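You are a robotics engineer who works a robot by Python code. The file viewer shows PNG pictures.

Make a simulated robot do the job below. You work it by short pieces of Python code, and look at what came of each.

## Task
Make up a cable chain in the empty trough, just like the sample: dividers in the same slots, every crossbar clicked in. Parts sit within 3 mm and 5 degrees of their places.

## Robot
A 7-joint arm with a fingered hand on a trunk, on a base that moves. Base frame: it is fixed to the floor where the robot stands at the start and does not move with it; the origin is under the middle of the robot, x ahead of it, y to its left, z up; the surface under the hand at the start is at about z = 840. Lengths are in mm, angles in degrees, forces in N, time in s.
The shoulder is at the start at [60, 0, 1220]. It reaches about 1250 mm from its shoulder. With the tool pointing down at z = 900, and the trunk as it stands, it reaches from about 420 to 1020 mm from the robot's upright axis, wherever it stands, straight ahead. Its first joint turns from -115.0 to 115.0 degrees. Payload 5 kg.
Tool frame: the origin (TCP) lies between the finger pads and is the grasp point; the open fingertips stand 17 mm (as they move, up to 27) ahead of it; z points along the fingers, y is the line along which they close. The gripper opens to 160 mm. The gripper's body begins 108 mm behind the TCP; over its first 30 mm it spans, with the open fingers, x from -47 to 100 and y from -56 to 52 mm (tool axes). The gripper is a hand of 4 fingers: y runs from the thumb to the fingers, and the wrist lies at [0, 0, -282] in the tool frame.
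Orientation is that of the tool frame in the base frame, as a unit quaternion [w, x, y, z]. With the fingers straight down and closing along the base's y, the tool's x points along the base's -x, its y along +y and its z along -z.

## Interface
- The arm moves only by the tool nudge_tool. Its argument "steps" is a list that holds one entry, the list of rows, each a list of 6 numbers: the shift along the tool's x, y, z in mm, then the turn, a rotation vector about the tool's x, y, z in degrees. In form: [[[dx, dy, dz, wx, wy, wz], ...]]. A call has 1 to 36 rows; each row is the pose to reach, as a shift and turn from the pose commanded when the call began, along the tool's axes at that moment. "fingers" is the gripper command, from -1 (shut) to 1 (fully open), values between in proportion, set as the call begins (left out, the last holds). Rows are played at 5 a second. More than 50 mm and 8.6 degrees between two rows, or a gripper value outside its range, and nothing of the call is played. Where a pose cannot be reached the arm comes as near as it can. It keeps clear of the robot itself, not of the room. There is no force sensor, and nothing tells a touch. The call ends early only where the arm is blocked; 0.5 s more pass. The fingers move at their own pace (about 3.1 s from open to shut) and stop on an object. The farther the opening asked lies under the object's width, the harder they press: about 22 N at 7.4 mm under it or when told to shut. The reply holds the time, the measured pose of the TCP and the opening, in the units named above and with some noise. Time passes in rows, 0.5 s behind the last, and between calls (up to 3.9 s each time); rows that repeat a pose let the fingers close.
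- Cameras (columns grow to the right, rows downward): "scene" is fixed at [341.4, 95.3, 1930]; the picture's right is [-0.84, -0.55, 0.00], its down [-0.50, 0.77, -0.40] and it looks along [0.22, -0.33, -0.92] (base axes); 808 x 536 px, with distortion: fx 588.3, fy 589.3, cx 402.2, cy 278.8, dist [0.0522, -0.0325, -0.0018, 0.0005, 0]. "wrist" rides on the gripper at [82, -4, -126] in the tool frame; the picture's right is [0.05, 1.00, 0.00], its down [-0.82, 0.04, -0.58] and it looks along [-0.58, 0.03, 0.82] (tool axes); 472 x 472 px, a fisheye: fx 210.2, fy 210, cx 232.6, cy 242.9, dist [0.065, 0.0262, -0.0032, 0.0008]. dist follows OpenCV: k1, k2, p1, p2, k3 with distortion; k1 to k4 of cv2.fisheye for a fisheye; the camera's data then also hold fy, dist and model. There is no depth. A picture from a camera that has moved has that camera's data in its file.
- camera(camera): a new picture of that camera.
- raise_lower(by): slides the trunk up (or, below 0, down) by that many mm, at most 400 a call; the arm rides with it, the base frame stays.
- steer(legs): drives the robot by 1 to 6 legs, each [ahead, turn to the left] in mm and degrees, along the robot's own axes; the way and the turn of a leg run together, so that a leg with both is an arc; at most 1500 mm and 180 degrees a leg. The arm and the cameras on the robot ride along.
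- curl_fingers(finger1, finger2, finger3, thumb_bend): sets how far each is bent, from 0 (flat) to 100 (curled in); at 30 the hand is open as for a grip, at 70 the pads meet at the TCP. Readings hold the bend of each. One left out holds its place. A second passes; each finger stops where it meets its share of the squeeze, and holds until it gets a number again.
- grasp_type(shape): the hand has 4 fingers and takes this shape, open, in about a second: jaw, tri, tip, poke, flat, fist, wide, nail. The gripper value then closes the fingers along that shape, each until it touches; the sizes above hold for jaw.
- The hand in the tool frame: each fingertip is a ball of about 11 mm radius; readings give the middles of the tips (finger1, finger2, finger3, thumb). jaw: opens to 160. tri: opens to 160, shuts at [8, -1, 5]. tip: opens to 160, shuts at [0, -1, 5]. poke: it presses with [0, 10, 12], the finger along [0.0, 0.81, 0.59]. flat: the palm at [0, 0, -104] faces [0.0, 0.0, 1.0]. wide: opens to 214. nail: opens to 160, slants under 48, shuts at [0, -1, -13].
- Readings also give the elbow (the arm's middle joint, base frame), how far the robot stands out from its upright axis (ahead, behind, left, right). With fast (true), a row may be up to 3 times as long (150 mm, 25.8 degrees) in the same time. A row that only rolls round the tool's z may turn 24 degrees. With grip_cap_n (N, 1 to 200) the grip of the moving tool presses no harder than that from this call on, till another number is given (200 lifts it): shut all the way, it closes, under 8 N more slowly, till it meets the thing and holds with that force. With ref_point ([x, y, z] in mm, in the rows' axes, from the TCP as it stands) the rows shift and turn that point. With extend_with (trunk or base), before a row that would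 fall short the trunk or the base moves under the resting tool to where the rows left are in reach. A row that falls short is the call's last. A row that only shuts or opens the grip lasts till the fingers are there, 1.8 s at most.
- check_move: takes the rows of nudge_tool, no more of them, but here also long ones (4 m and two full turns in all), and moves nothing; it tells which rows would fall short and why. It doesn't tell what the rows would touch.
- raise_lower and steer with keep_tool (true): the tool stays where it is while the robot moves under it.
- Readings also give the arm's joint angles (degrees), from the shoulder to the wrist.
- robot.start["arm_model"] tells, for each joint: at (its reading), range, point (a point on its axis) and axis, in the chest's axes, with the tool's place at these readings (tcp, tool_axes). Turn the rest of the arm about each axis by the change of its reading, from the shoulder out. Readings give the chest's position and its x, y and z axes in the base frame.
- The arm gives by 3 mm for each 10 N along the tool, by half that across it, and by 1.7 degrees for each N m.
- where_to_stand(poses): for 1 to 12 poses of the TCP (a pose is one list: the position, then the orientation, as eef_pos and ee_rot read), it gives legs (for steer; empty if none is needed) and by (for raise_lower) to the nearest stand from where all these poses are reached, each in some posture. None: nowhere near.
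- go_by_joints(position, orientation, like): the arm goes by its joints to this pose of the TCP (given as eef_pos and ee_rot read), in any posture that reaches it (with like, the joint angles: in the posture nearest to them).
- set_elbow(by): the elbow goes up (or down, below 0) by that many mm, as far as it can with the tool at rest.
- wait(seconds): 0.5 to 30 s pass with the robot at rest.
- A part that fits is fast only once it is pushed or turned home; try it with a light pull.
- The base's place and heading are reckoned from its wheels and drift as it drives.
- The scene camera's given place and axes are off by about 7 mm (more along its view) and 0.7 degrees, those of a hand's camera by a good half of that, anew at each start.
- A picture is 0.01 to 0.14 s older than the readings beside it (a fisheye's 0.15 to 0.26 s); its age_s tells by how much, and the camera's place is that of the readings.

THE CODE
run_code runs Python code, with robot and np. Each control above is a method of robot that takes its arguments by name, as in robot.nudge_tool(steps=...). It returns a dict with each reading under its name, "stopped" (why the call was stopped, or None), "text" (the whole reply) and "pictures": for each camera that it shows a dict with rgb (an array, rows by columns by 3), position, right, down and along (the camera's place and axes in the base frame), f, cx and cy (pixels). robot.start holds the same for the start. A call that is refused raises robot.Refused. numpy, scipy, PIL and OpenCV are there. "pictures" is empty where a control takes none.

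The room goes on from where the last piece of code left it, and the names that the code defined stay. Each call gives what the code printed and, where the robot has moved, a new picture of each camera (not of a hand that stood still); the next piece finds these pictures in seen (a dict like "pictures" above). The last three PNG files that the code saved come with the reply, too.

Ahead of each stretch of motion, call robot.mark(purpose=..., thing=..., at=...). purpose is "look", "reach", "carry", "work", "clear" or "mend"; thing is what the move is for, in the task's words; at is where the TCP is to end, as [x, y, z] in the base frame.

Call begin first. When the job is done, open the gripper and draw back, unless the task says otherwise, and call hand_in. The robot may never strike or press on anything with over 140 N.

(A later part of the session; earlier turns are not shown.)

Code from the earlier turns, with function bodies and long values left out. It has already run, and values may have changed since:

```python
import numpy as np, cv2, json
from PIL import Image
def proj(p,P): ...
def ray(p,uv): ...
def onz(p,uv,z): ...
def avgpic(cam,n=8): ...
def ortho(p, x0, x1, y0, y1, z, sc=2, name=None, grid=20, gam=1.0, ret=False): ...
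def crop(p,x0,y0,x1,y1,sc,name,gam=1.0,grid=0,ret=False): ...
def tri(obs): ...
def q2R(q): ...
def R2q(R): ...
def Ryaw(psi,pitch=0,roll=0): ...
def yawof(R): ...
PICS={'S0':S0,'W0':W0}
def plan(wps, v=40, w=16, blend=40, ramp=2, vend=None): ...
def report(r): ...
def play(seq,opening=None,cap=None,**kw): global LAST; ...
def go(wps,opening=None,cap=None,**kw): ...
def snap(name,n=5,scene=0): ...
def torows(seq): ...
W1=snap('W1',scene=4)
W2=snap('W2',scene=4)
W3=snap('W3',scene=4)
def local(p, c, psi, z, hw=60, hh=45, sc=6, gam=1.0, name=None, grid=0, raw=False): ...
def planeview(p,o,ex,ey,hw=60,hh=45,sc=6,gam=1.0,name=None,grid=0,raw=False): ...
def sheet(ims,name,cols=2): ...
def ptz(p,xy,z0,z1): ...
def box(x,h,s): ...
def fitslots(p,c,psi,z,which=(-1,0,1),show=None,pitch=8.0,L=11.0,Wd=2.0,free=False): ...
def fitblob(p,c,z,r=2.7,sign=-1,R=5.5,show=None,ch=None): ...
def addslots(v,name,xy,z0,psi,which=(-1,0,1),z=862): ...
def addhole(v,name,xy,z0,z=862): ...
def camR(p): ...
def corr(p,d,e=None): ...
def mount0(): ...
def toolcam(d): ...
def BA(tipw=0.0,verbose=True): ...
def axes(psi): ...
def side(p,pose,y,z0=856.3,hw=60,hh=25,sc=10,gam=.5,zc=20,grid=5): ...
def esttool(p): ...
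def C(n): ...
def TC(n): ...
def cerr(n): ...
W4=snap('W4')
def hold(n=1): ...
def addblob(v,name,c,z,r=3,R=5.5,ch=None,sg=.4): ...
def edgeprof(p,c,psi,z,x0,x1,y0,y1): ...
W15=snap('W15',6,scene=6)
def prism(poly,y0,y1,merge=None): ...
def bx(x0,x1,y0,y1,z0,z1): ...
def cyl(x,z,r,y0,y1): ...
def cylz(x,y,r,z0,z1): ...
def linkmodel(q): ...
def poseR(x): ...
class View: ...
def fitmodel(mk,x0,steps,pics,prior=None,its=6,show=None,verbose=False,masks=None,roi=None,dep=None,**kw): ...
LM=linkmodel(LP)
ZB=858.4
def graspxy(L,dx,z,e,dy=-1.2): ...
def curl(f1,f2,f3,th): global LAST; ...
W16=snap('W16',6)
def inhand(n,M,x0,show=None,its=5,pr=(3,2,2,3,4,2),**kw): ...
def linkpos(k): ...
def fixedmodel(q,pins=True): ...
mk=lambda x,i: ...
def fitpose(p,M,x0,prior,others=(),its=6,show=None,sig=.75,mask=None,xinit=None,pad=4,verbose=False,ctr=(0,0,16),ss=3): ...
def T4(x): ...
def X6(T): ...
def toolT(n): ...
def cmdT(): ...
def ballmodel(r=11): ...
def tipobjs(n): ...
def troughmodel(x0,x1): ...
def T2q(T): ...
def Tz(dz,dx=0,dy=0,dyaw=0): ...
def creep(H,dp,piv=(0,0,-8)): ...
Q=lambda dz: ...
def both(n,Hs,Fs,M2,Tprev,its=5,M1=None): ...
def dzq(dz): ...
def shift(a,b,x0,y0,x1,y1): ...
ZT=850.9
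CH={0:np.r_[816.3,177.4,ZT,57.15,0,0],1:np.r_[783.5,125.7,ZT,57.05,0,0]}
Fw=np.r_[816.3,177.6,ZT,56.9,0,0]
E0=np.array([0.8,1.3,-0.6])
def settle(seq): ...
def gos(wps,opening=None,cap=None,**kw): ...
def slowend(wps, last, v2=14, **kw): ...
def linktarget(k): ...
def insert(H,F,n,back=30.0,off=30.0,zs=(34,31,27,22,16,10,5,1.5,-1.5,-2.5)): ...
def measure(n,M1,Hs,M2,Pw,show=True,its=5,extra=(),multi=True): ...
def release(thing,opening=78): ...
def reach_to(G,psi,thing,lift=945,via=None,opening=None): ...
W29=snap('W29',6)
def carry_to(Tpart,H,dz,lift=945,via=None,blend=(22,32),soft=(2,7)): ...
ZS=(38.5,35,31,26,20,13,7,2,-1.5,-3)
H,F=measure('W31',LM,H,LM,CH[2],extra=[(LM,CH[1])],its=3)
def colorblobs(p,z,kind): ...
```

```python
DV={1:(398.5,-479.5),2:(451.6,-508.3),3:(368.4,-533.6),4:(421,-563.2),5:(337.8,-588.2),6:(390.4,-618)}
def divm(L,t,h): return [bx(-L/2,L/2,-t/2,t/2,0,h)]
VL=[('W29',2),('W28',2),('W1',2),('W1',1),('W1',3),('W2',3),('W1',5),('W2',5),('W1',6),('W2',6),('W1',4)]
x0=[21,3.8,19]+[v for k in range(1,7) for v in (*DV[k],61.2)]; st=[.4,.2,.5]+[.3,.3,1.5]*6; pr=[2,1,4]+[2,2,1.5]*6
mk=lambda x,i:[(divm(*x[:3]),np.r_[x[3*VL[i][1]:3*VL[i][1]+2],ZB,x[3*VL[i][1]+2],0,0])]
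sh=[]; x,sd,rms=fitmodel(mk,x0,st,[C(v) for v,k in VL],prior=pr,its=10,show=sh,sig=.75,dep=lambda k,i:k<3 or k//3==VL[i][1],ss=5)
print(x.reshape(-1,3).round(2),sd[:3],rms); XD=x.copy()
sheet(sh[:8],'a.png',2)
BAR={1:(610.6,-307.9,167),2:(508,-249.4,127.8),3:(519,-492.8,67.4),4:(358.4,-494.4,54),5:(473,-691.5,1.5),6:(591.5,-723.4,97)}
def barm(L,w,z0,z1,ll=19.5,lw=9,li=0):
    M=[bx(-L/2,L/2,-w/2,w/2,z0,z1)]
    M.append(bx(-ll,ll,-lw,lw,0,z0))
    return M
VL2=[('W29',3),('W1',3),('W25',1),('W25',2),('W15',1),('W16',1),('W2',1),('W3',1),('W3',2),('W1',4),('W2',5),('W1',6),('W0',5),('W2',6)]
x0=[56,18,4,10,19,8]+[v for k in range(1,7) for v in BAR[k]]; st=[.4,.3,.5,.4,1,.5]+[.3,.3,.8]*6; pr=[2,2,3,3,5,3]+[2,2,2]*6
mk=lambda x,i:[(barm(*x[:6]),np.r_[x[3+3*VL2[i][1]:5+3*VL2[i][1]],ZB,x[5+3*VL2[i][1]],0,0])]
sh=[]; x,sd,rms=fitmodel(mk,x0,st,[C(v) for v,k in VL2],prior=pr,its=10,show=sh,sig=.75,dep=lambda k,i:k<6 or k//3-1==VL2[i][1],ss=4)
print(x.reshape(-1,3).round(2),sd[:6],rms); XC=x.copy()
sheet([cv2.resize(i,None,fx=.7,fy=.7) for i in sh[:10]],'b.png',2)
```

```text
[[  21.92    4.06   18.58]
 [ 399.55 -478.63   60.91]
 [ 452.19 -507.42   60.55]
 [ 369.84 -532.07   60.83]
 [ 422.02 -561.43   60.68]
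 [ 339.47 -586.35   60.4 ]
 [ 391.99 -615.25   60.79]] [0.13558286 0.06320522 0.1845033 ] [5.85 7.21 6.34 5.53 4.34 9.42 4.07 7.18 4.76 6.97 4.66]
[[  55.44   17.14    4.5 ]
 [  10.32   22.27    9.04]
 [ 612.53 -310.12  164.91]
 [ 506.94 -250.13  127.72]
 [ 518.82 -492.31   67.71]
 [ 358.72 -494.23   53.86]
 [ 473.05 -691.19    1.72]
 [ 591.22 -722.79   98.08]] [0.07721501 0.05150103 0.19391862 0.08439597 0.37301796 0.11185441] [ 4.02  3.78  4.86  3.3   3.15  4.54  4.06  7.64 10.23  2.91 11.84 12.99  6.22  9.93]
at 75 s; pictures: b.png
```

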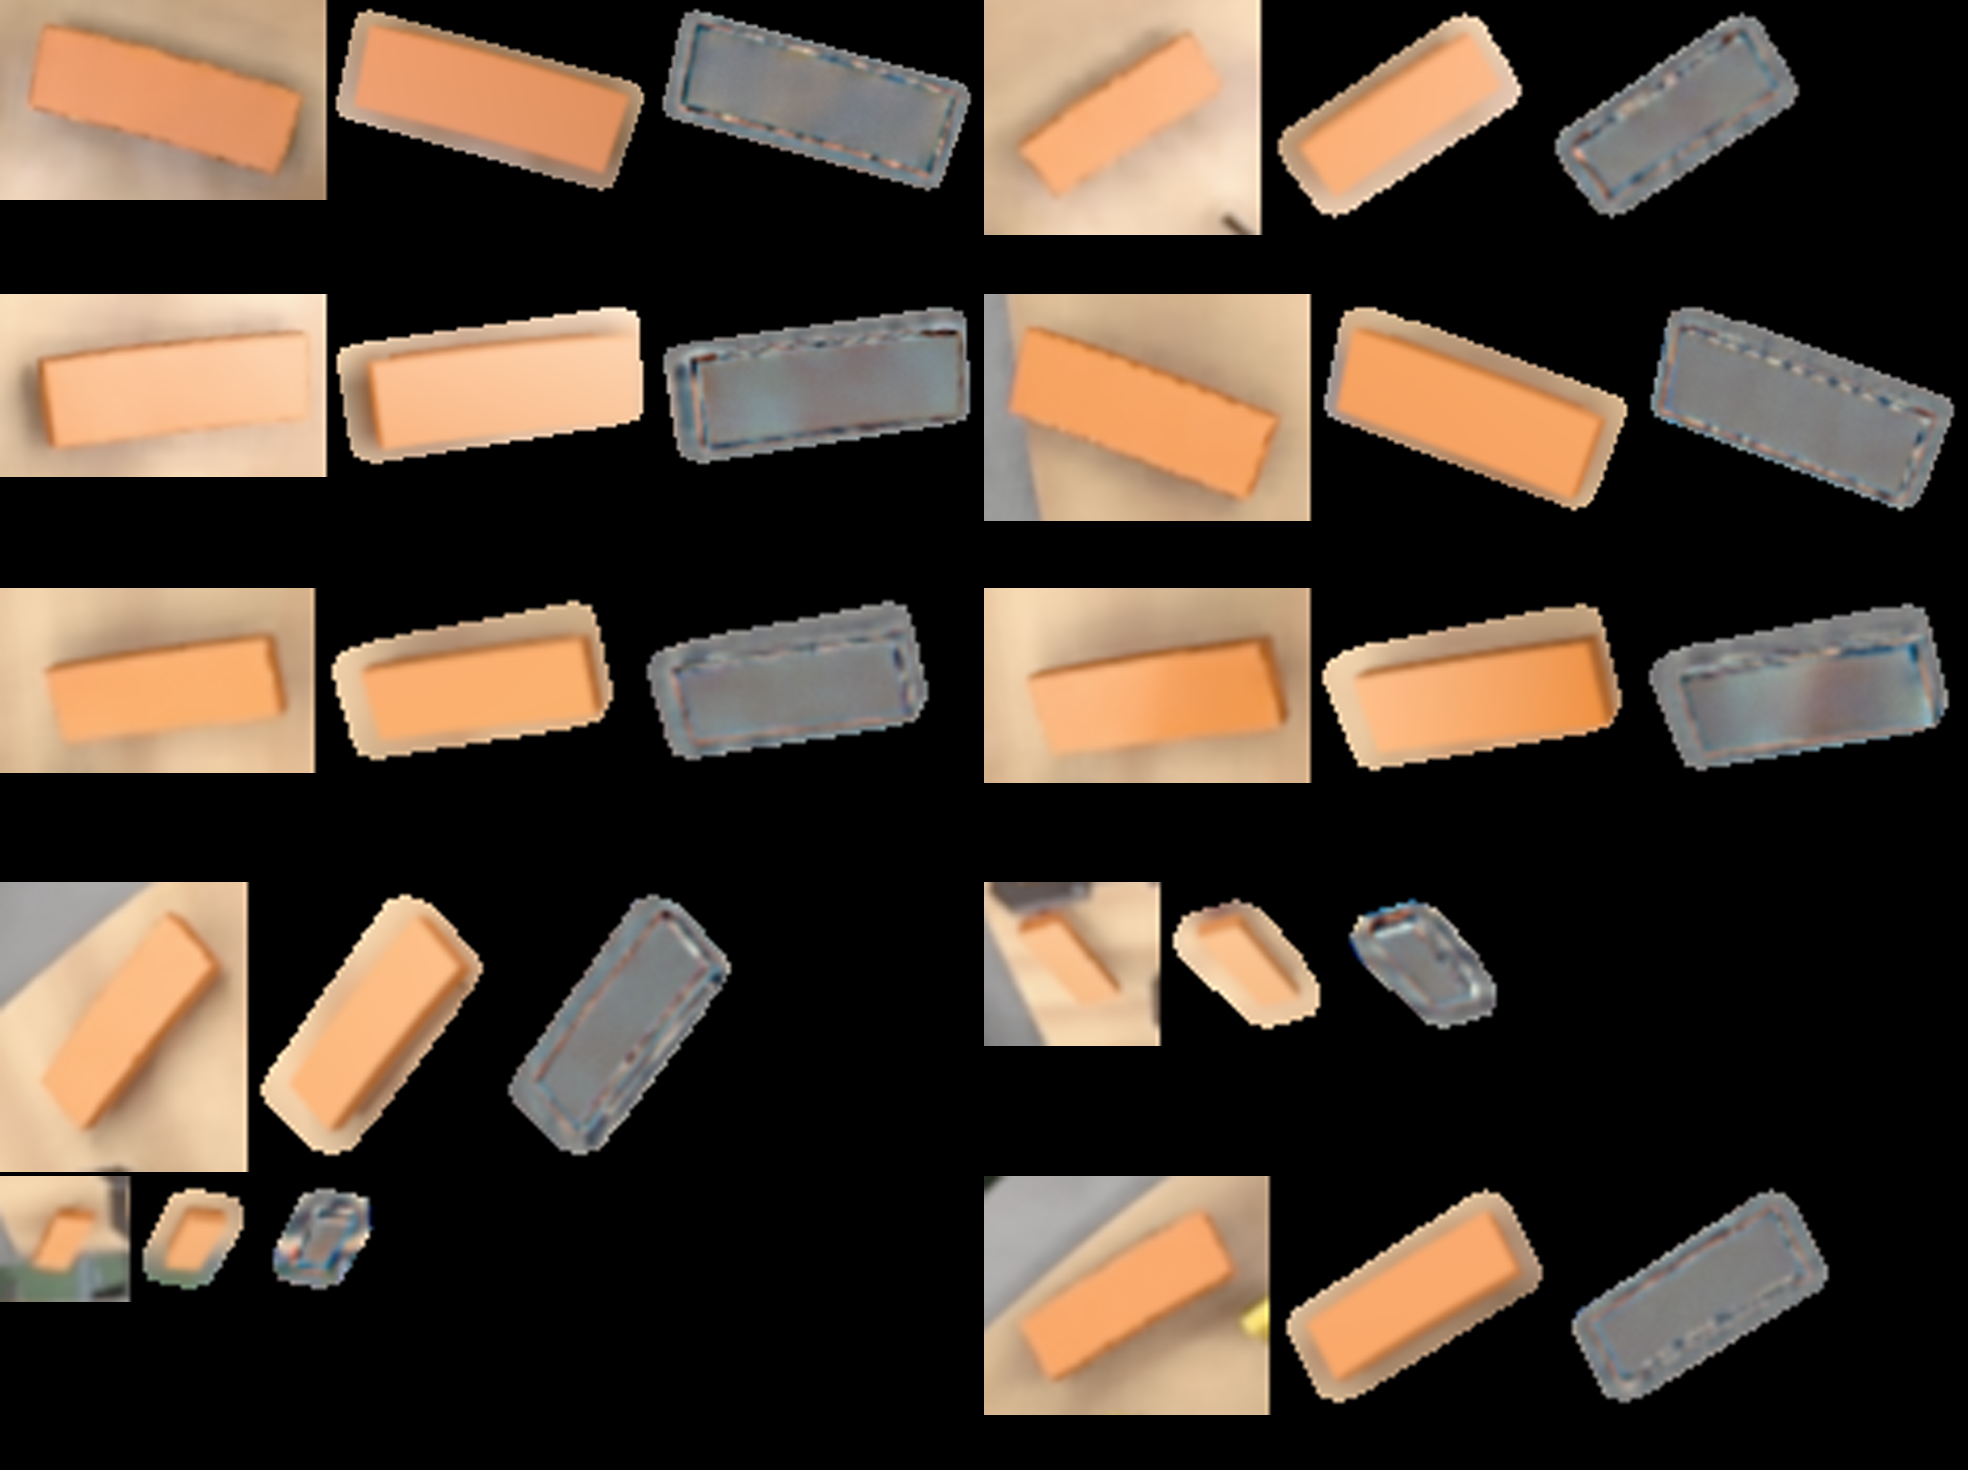

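```python
DV={k:XD[3*k:3*k+3].copy() for k in range(1,7)}; BAR={k:XC[3+3*k:6+3*k].copy() for k in range(1,7)}
release('link 3')
Lc=(433.2,-431.75,-31.65); G=graspxy(Lc,15,ZB+27.5,E0)
reach_to(G,Lc[2],'link 4')
W32=snap('W32',4); cerr('W32')
crop(W32,150,130,472,330,4,'b.png',.7)
x=fitpose(C('W32'),LM,[Lc[0],Lc[1],ZB,Lc[2],0,0],[2,2,1,2,.1,.1],its=3)
print(X6(np.linalg.inv(toolT('W32'))@T4(x)))
```

```text
t 76.6 pos [723.4, 34.7, 872.9] cmd [723.5  33.6 874.3] psi 56.7 err [-0.1  1.1 -1.4] roterr [-0.23  0.06  0.08] open 76.4 stopped None
   tips [[29.8, 125.0, -15.2], [-0.3, 48.8, 6.8], [-29.6, 124.1, -14.6], [-0.4, -50.8, 4.2]] J [-9.5, 47.4, -8.1, 102.1, 9.4, 32.0, 29.3] chestz 1219.6
t 80.9 pos [443.4, -443.0, 884.4] cmd [ 444.5 -441.9  886.5] psi -31.6 err [-1.1 -1.1 -2.1] roterr [-0.11  0.03  0.04] open 76.3 stopped None
   tips [[29.8, 125.0, -15.2], [-0.3, 48.8, 6.8], [-30.0, 124.8, -15.2], [-0.4, -50.8, 4.2]] J [30.1, 43.3, -23.4, 115.5, 35.1, 28.0, 42.3] chestz 1219.6
W32 est-cmd [-1.46 -0.32 -1.07] cam [-1.8  0.4 -0. ] read [-1.1 -1.1 -2.1] rot(world) [-0.1   0.03 -0.08]
fit [ 432.28 -432.13  858.1   -31.72   -0.02    0.01] sd [0.09 0.05 0.14 0.06 0.09 0.08] rms 4.41 0.096
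[-14.52887613   2.98761911 -27.32035184   0.01081269   0.0102648    0.11477886]
at 81 s; pictures: scene, wrist, b.png
```

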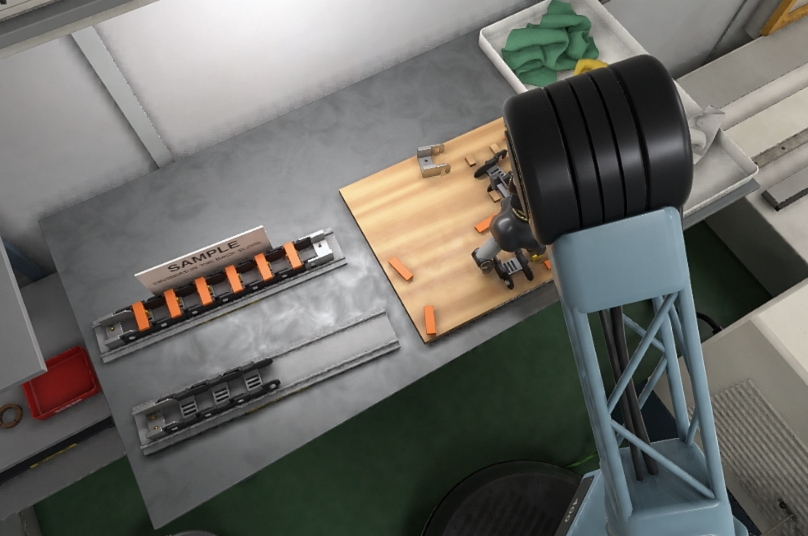

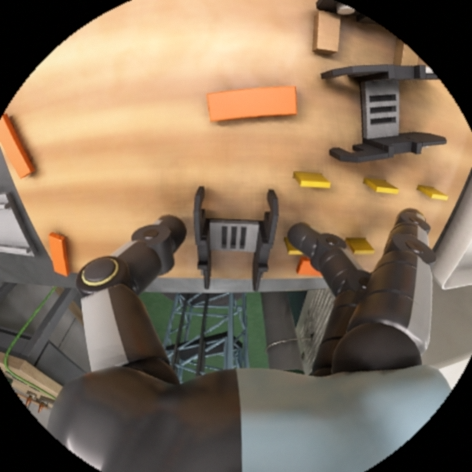

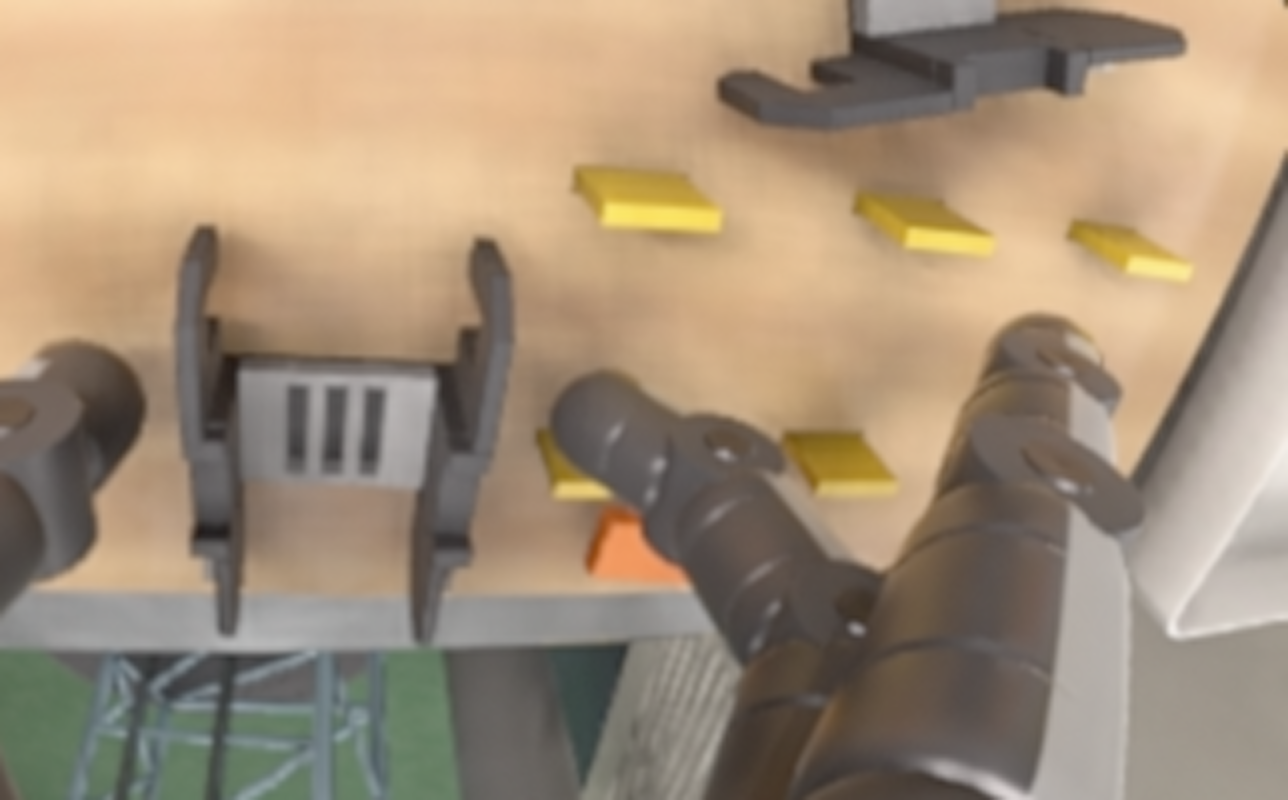

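```python
r=play(hold(2),opening=40)
W33=snap('W33',4); cerr('W33')
H=fitpose(TC('W33'),LM,[-14.5,1.8,-27.3,0,0,0],[4,3,2,3,4,2],others=tipobjs('W33'))
Tt=linktarget(4)
robot.mark(purpose='carry',thing='link 4',at=list((Tt@np.linalg.inv(T4(H)))[:3,3].round()))
r=carry_to(Tt,H,41)
W34=snap('W34',6,scene=3); cerr('W34')
H,F=measure('W34',LM,creep(H,-1),LM,CH[3],extra=[(LM,CH[2])])
```

```text
t 82.6 pos [443.6, -442.9, 884.5] cmd [ 444.5 -441.9  886.5] psi -31.6 err [-0.9 -1.  -2. ] roterr [-0.08  0.14 -0.07] open 51.1 stopped None
   tips [[29.8, 105.4, 0.2], [0.2, 35.4, 6.3], [-30.3, 104.1, 0.5], [-0.3, -36.2, 4.2]] J [30.1, 43.2, -23.3, 115.5, 35.1, 28.0, 42.3] chestz 1219.6
W33 est-cmd [-1.24 -0.18 -1.  ] cam [-1.5  0.6  0. ] read [-0.9 -1.  -2. ] rot(world) [-0.14 -0.04 -0.02]
fit [-14.03   0.89 -26.41  -1.11  -0.21   0.32] sd [0.11 0.04 0.14 0.05 0.25 0.12] rms 5.31 0.121
t 86.7 pos [692.9, -13.3, 918.9] cmd [691.9 -14.6 918.9] psi 58.0 err [1.  1.3 0. ] roterr [0.12 0.11 0.11] open 50.4 stopped None
   tips [[30.0, 95.9, 4.0], [0.2, 35.4, 6.3], [-30.1, 94.9, 3.4], [-0.3, -36.2, 4.2]] J [-4.6, 40.7, -7.4, 108.5, 8.9, 31.2, 23.4] chestz 1219.6
W34 est-cmd [ 0.84  1.49 -0.75] cam [ 0.6  1.7 -1.5] read [1.  1.3 0. ] rot(world) [ 0.09  0.03 -0.07]
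fit [-14.03   0.68 -26.94  -1.08  -1.04   0.17] sd [0.07 0.04 0.1  0.04 0.17 0.09] rms 6.96 0.177
fit [ 45.65   0.5  -67.3   -1.21  -0.26   0.09] sd [0.1  0.06 0.25 0.08 0.17 0.14] rms 5.04 0.125
fit [-14.01   0.69 -26.92  -1.1   -1.1    0.17] sd [0.08 0.04 0.1  0.04 0.17 0.09] rms 6.97 0.177
fit [ 45.74   0.54 -66.91  -1.16  -0.3    0.04] sd [0.09 0.06 0.24 0.07 0.17 0.14] rms 5.12 0.126
   F0 [ 45.86  -0.23 -67.09  -1.23  -0.15   0.25]
held part in the frame of the one before [-59.53  -1.03  40.3    0.06  -0.79   0.13]
world: held [684.74 -24.76 891.23  56.84  -0.94  -0.08] before [716.69  25.61 851.08  56.78  -0.15  -0.21]
at 87 s; pictures: scene, wrist, a.png
```

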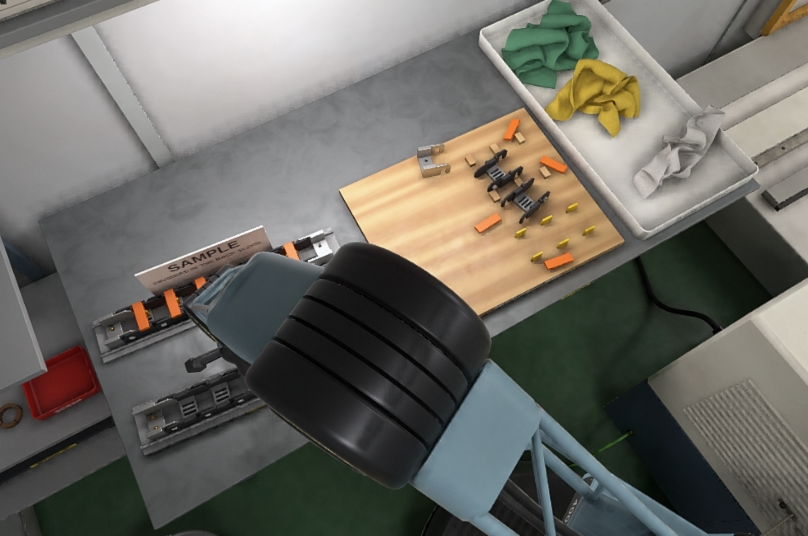

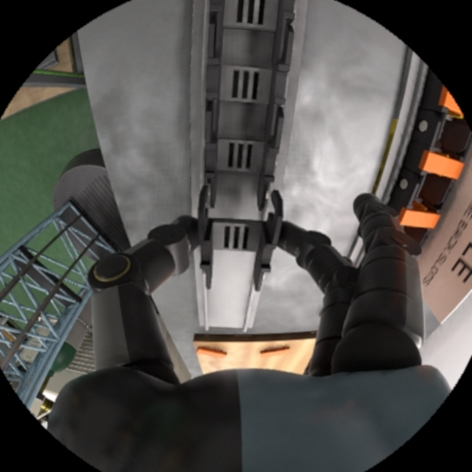

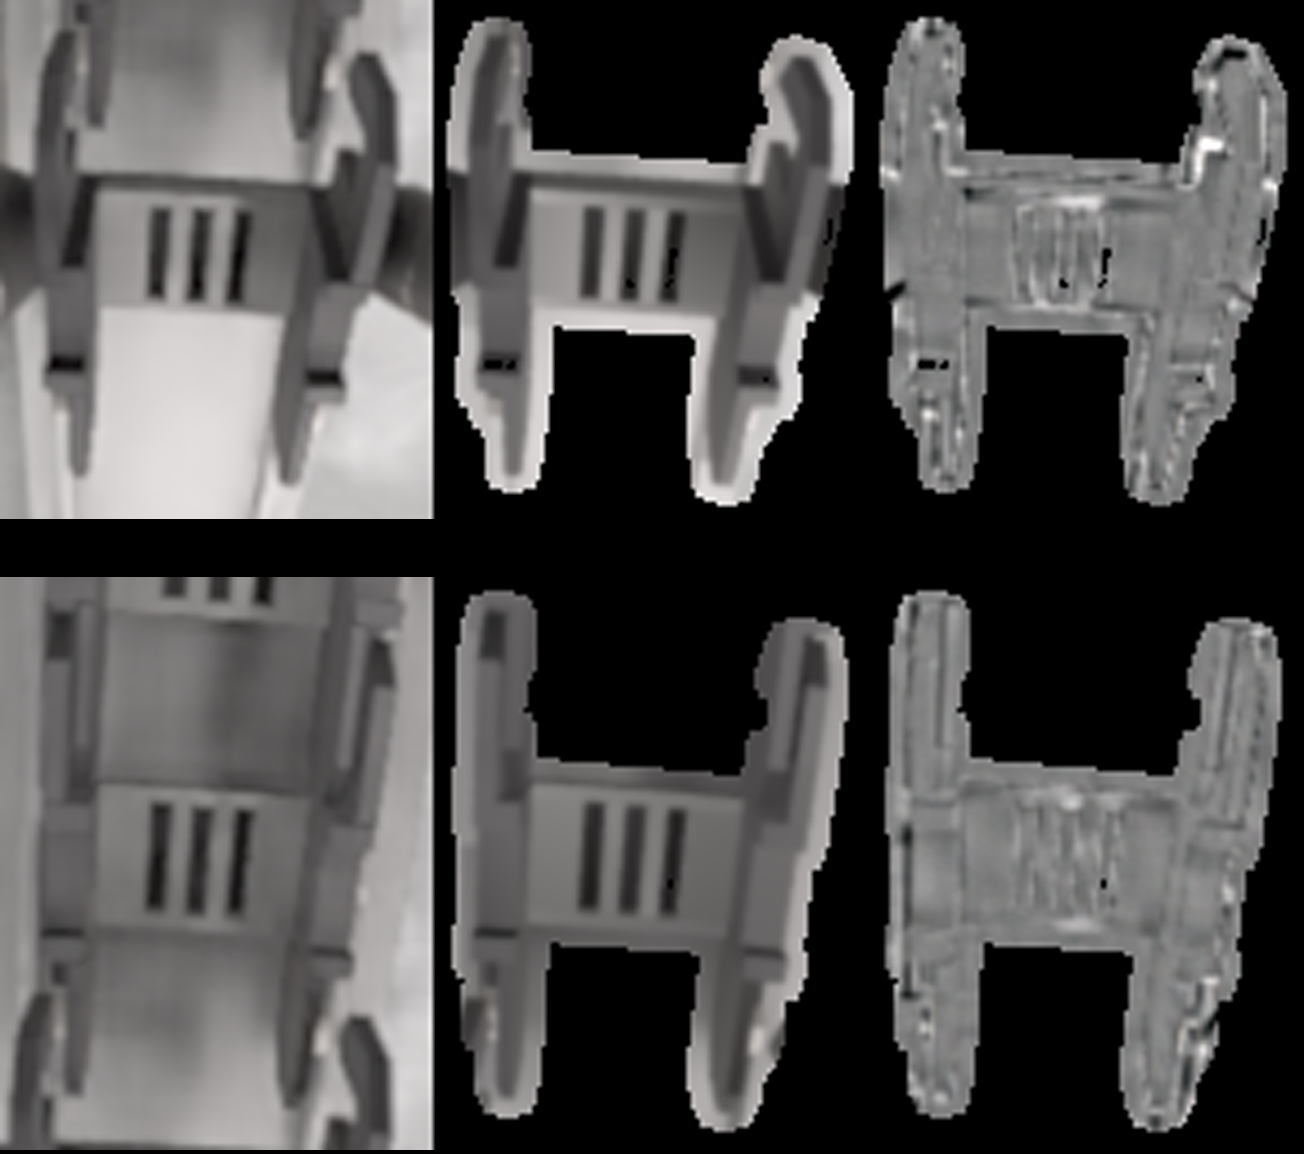

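```python
def inT(x): return X6(np.linalg.inv(T4(Fw))@T4(x))
Tw=toolT('W34'); Ti=np.linalg.inv(Tw); sh=[]
seg=[bx(a,a+35,y0,y1,z0,z1) for a in (-355,-320) for y0,y1,z0,z1 in [(-44,-33.3,-12,0),(33.3,44,-12,0),(29.3,33.3,-12,8),(-33.3,-29.3,-12,8)]]
for n in ['W34','W7','W25','W15']:
    p=C(n); ex,ey,_=axes(Fw[3])
    for xs in {'W34':[-130,-330,-380],'W7':[15,-130],'W25':[-440],'W15':[-440]}[n]:
        ys=np.arange(-52,52,.1); P=Fw[:3]+[0,0,8]+(xs+np.arange(-8,8,1.))[:,None,None]*ex+ys[None,:,None]*ey
        uv=proj(p,P).astype(np.float32); g=cv2.remap(p['rgb'].mean(2).astype(np.float32),uv[...,0],uv[...,1],cv2.INTER_CUBIC).mean(0)
        sh.append((n,xs,ys,g))
A=np.full((130*len(sh),1100,3),255,np.uint8)
for k,(n,xs,ys,g) in enumerate(sh):
    gg=(g-g.min())/(g.max()-g.min()); cv2.polylines(A,[np.c_[550+ys*10,130*k+120-gg*110].astype(np.int32)],False,(0,0,0),1)
    cv2.putText(A,f'{n} {xs}',(480,130*k+20),0,.5,(255,0,0),1)
    for y in (-33.3,-29.3,29.3,33.3): cv2.line(A,(int(550+y*10),130*k),(int(550+y*10),130*k+125),(0,0,255),1)
Image.fromarray(A).save('a.png')
print([inT(CH[k]).round(2) for k in CH], inT(X6(Tw@T4(F))).round(2))
```

```text
[array([-0.17, -0.11,  0.  ,  0.25,  0.  ,  0.  ]), array([-62.05,  -0.22,   0.  ,   0.1 ,   0.  ,   0.  ]), array([-121.85,   -0.05,    0.  ,   -0.2 ,    0.  ,    0.  ]), array([-181.59,   -0.32,    0.  ,   -0.2 ,    0.  ,    0.  ])] [-181.72    0.45    0.18   -0.12   -0.15   -0.21]
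at 87 s; pictures: a.png
```

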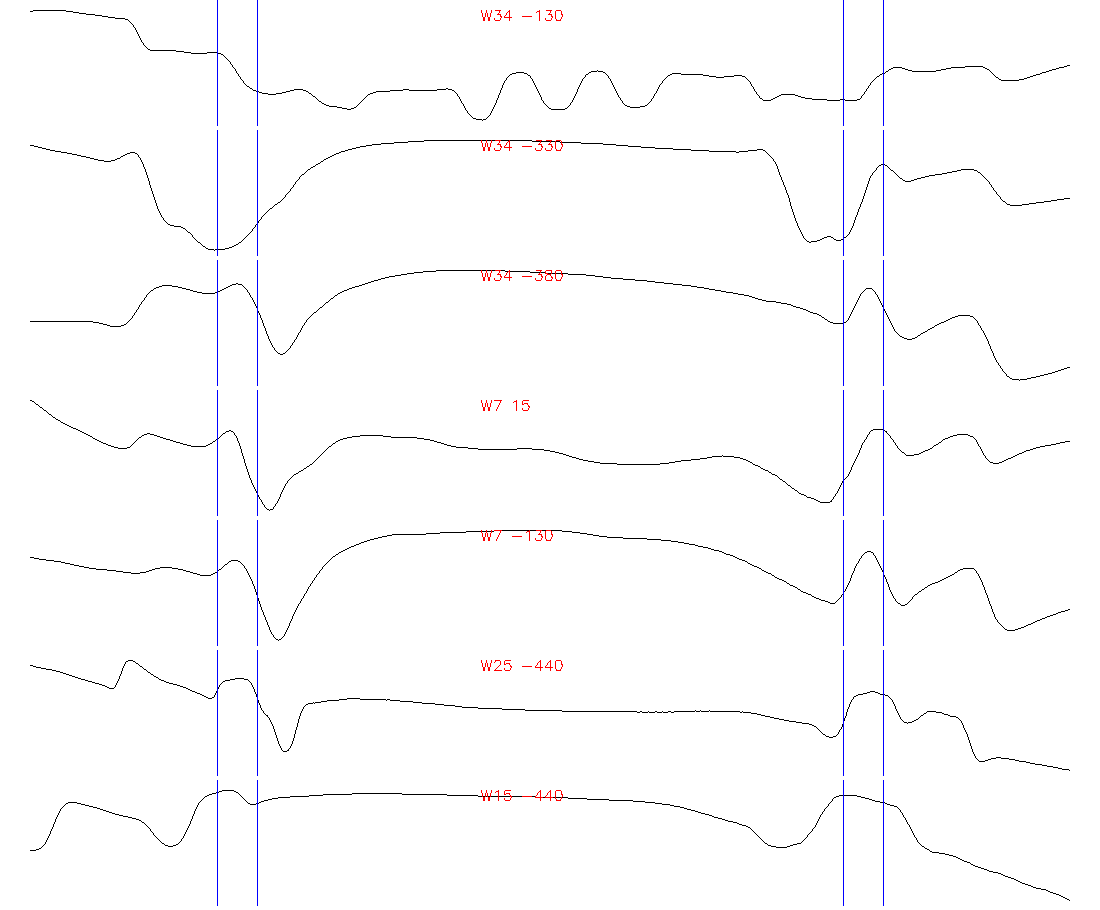

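```python
Fw=X6(T4(Fw)@Tz(0,0,.3))
def insert(H,F,n,back=30.0,off=30.0,zs=ZS,dy=.2,dx=0):
    Tw=toolT(n); Fwld=X6(Tw@T4(F)); dyaw=np.clip(56.9-Fwld[3],-.7,.7)
    Lt=T4(F)@Tz(0,-back+dx,dy)@Tz(0,0,0,dyaw)@Tz(0,-off); Tc=cmdT()
    print('start offset',X6(np.linalg.inv(Lt)@T4(H)).round(2))
    return play([T2q(Tc@Lt@Tz(z)@np.linalg.inv(T4(H))) for z in zs])
r=insert(H,F,'W34',dx=-.2)
W35=snap('W35',6); cerr('W35')
H,F=measure('W35',LM,H,LM,CH[3],extra=[(LM,CH[2])],its=3,show=False)
print(inT(X6(toolT('W35')@T4(H))).round(2))
```

```text
start offset [ 0.66 -1.16 40.3  -0.06 -0.79  0.13]
t 89.0 pos [691.0, -13.6, 877.5] cmd [690.9 -14.2 875.4] psi 58.1 err [0.1 0.6 2.1] roterr [-0.1   0.32  0.07] open 50.9 stopped None
   tips [[30.0, 95.9, 4.0], [0.2, 35.4, 6.3], [-30.1, 94.9, 3.4], [-0.3, -36.2, 4.2]] J [-4.8, 44.6, -7.2, 108.1, 9.0, 27.8, 23.7] chestz 1219.7
W35 est-cmd [0.44 1.   1.86] cam [0.8 1.4 1.6] read [0.1 0.6 2.1] rot(world) [ 0.22 -0.19 -0.09]
fit [-13.63   0.63 -26.1   -1.07  -1.24   0.27] sd [0.16 0.04 0.18 0.07 0.24 0.13] rms 5.8 0.152
fit [ 45.96  -0.27 -25.64  -1.1   -0.98   0.65] sd [0.06 0.04 0.16 0.08 0.15 0.12] rms 4.69 0.109
fit [-13.8    0.62 -26.33  -1.11  -1.18   0.35] sd [0.15 0.04 0.18 0.07 0.25 0.13] rms 5.28 0.128
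fit [ 46.02  -0.23 -25.35  -1.15  -1.     0.57] sd [0.06 0.04 0.13 0.07 0.14 0.11] rms 4.75 0.113
   F0 [ 46.83  -1.45 -25.74  -1.27  -0.71   0.49]
held part in the frame of the one before [-59.83  -0.36   0.07   0.05  -0.18  -0.22]
world: held [683.49 -25.01 851.06  56.87  -0.47  -0.14] before [715.94  25.26 851.29  56.82  -0.29   0.08]
[-242.26    0.31    0.16   -0.03   -0.47   -0.14]
at 89 s; pictures: scene, wrist
```

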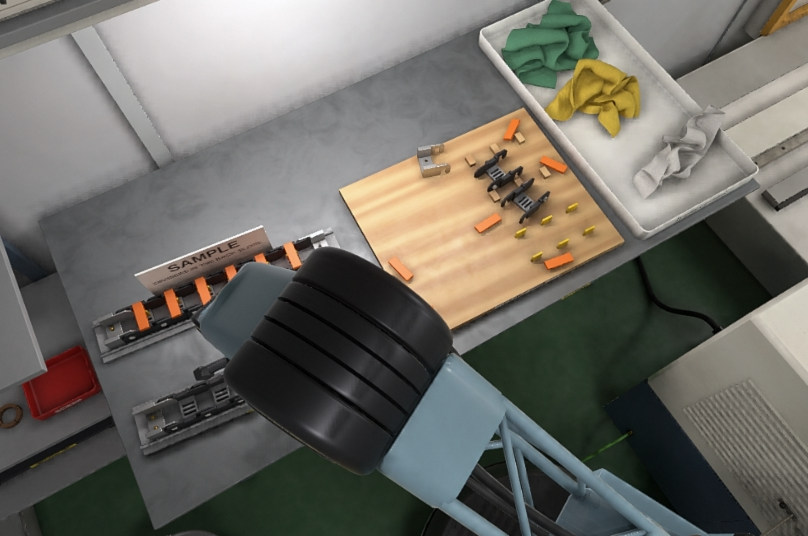

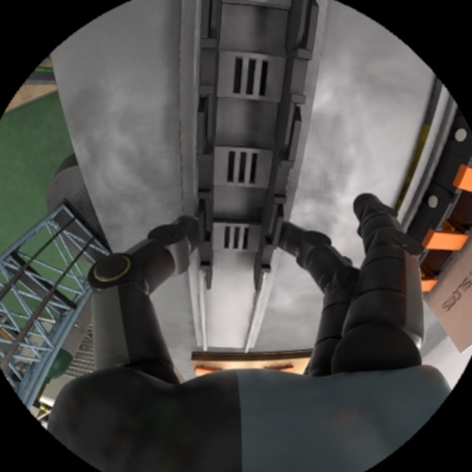

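```python
CH[3]=np.r_[716.4,25.4,ZT,56.8,0,0]; CH[4]=np.r_[683.7,-24.8,ZT,56.85,0,0]
xe=fitpose(C('W29'),LM,[478.5,-578,ZB,75.1,0,0],[2,2,.5,2,.1,.1],its=4)
xe2=fitpose(C('W1'),LM,[478.5,-578,ZB,75.1,0,0],[2,2,.5,2,.1,.1],its=4)
xf=fitpose(C('W29'),LM,[561.4,-606.2,ZB,-111.4,0,0],[2,2,.5,2,.1,.1],its=4)
xf2=fitpose(C('W2'),LM,[561.4,-606.2,ZB,-111.4,0,0],[2,2,.5,2,.1,.1],its=4)
sheet([crop(W32,90,205,200,300,6,None,.6,10,True),crop(W32,275,205,385,300,6,None,.6,10,True),crop(W33,100,205,210,300,6,None,.6,10,True),crop(W33,265,205,375,300,6,None,.6,10,True)],'a.png',2)
ortho(C('W1'),400,750,-760,-480,868,3.6,'b.png',grid=20,gam=.7)
```

```text
fit [ 479.34 -577.6   858.2    75.46   -0.01   -0.03] sd [0.04 0.11 0.14 0.05 0.09 0.08] rms 6.62 0.15
fit [ 478.35 -577.44  858.23   75.06   -0.04    0.02] sd [0.07 0.14 0.33 0.09 0.1  0.09] rms 5.82 0.139
fit [ 562.01 -605.86  857.87 -110.49   -0.06   -0.07] sd [0.05 0.12 0.11 0.04 0.07 0.06] rms 6.82 0.174
fit [ 562.01 -605.38  859.1  -110.93    0.01    0.  ] sd [0.2  0.24 0.33 0.11 0.1  0.09] rms 4.95 0.124
at 89 s; pictures: a.png, b.png
```

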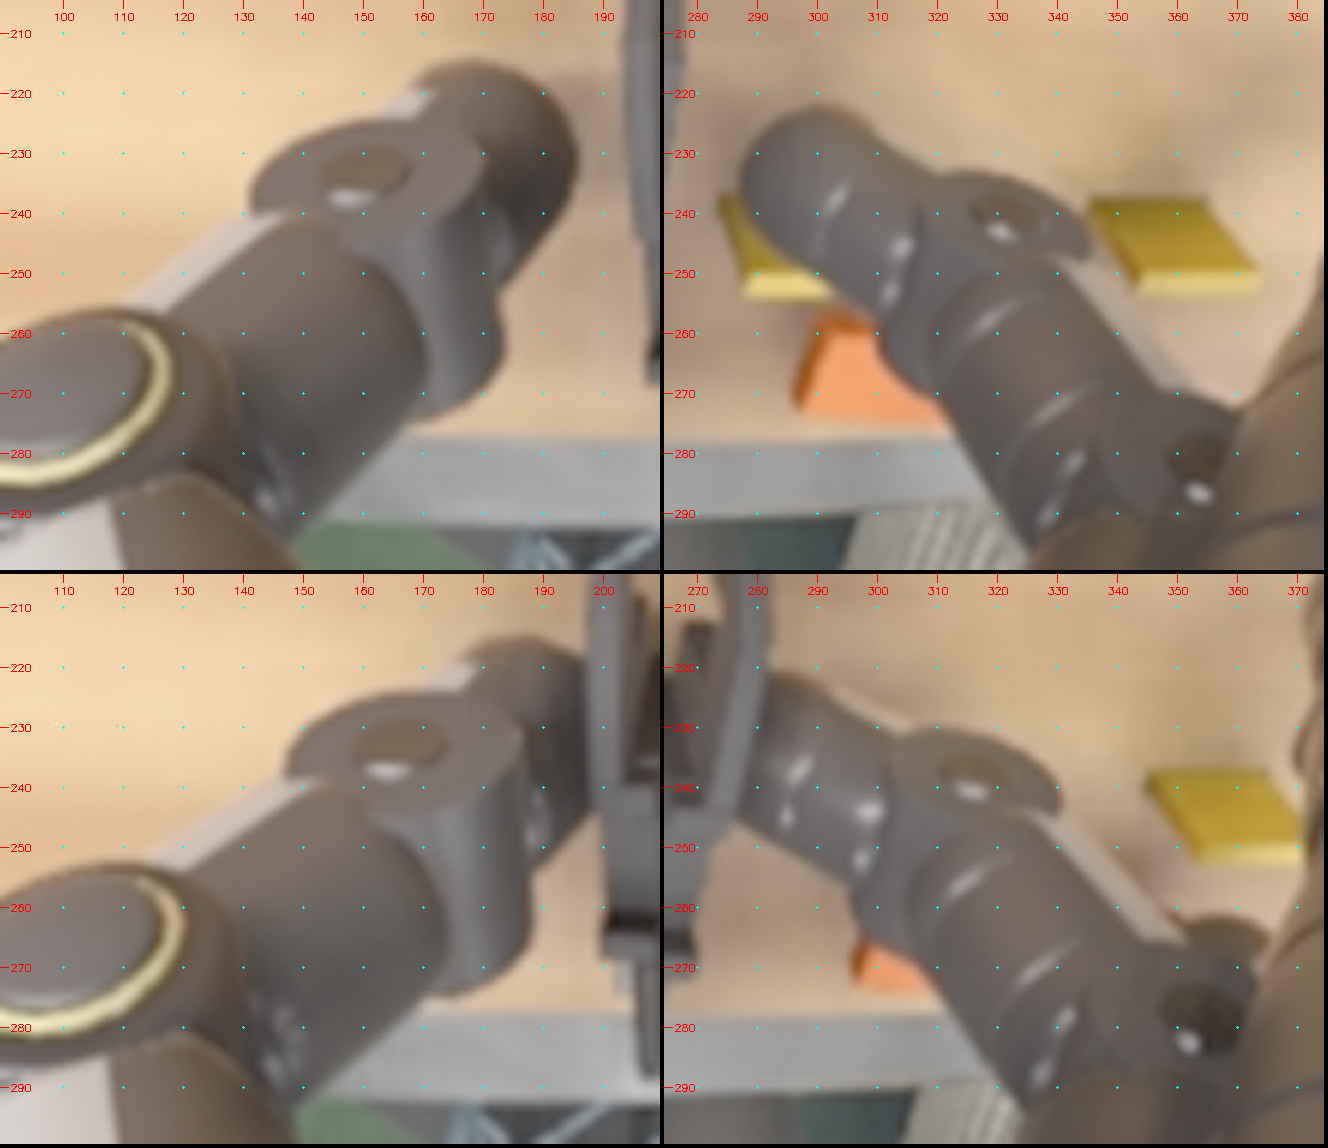

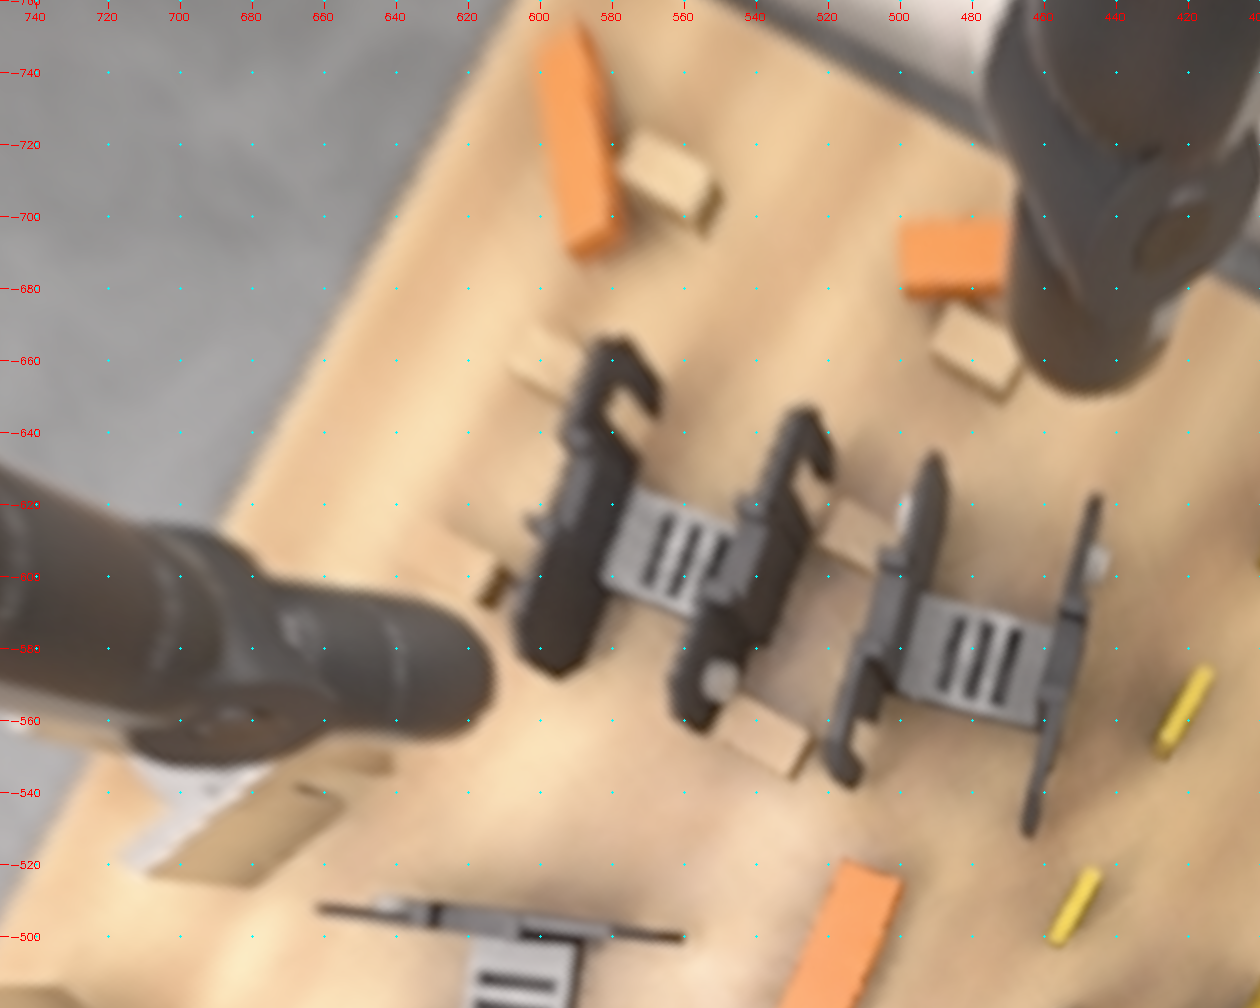

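```python
def onx(p,uv,x):
    d=ray(p,uv)[0]; o=np.array(p['position']); return o+d*(x-o[0])/d[0]
p=TC('W32')
for nm,uv,x in [('thumb dip open',(150.5,233),14),('thumb dip shut',(166,232.7),14),('thumb pip open',(99,270),17),('thumb pip shut',(111,266),17),('finger dip open',(331.5,240.5),12.5),('finger dip shut',(316,238),12.5),('finger pip shut',(354,278),14),
  ('thumb disc edge L',(131,237),14),('thumb disc edge R',(170.5,230),14),('finger disc L',(302,235),12.5),('finger disc R',(331,242),12.5)]:
    print(nm,(onx(p,uv,x)*[1,-1,-1]).round(1))
print(PICS['W32']['read']['fingertips'],PICS['W33']['read']['fingertips'])
BL={1:(538,-557),2:(510,-610),3:(479,-663),4:(626,-606),5:(596,-659),6:(565,-712)}
VL3=[('W29',1),('W32',1),('W1',1),('W2',1),('W1',6),('W2',6),('W3',5),('W1',3),('W2',3)]
x0=[12,22,10]+[v for k in range(1,7) for v in (*BL[k],60.8)]; st=[.4,.4,.5]+[.3,.3,0]*6; pr=[2,3,3]+[2,2,1.5]*6
mk=lambda x,i:[(divm(*x[:3]),np.r_[x[3*VL3[i][1]:3*VL3[i][1]+2],ZB,x[3*VL3[i][1]+2],0,0])]
sh=[]; x,sd,rms=fitmodel(mk,x0,st,[C(v) for v,k in VL3],prior=pr,its=10,show=sh,sig=.75,dep=lambda k,i:k<3 or k//3==VL3[i][1],ss=4,pad=3)
print(x.reshape(-1,3).round(2),rms); XK=x.copy()
sheet([cv2.resize(i,None,fx=.7,fy=.7) for i in sh],'b.png',3)
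```

```text
thumb dip open [ 14.  -55.9 -21.7]
thumb dip shut [ 14.  -45.9 -20.6]
thumb pip open [ 17.  -70.  -60.9]
thumb pip shut [ 17.  -64.8 -57.3]
finger dip open [ 12.5  61.5 -18.6]
finger dip shut [ 12.5  50.8 -16.5]
finger pip shut [ 14.   60.1 -55.8]
thumb disc edge L [ 14.  -67.1 -27. ]
thumb disc edge R [ 14.  -43.8 -17.3]
finger disc L [ 12.5  41.6 -13.8]
finger disc R [ 12.5  60.4 -20.4]
[[29.8, 125.0, -15.2], [-0.3, 48.8, 6.8], [-30.0, 124.8, -15.2], [-0.4, -50.8, 4.2]] [[29.8, 105.4, 0.2], [0.2, 35.4, 6.3], [-30.3, 104.1, 0.5], [-0.3, -36.2, 4.2]]
[[  13.2    21.81    7.7 ]
 [ 538.43 -557.4    60.8 ]
 [ 510.   -610.     60.8 ]
 [ 478.71 -664.97   60.8 ]
 [ 626.   -606.     60.8 ]
 [ 596.87 -660.56   60.8 ]
 [ 564.69 -713.24   60.8 ]] [10.98 15.33 12.86 12.    9.6  13.17  7.18  9.94 10.24]
at 89 s; pictures: b.png
```

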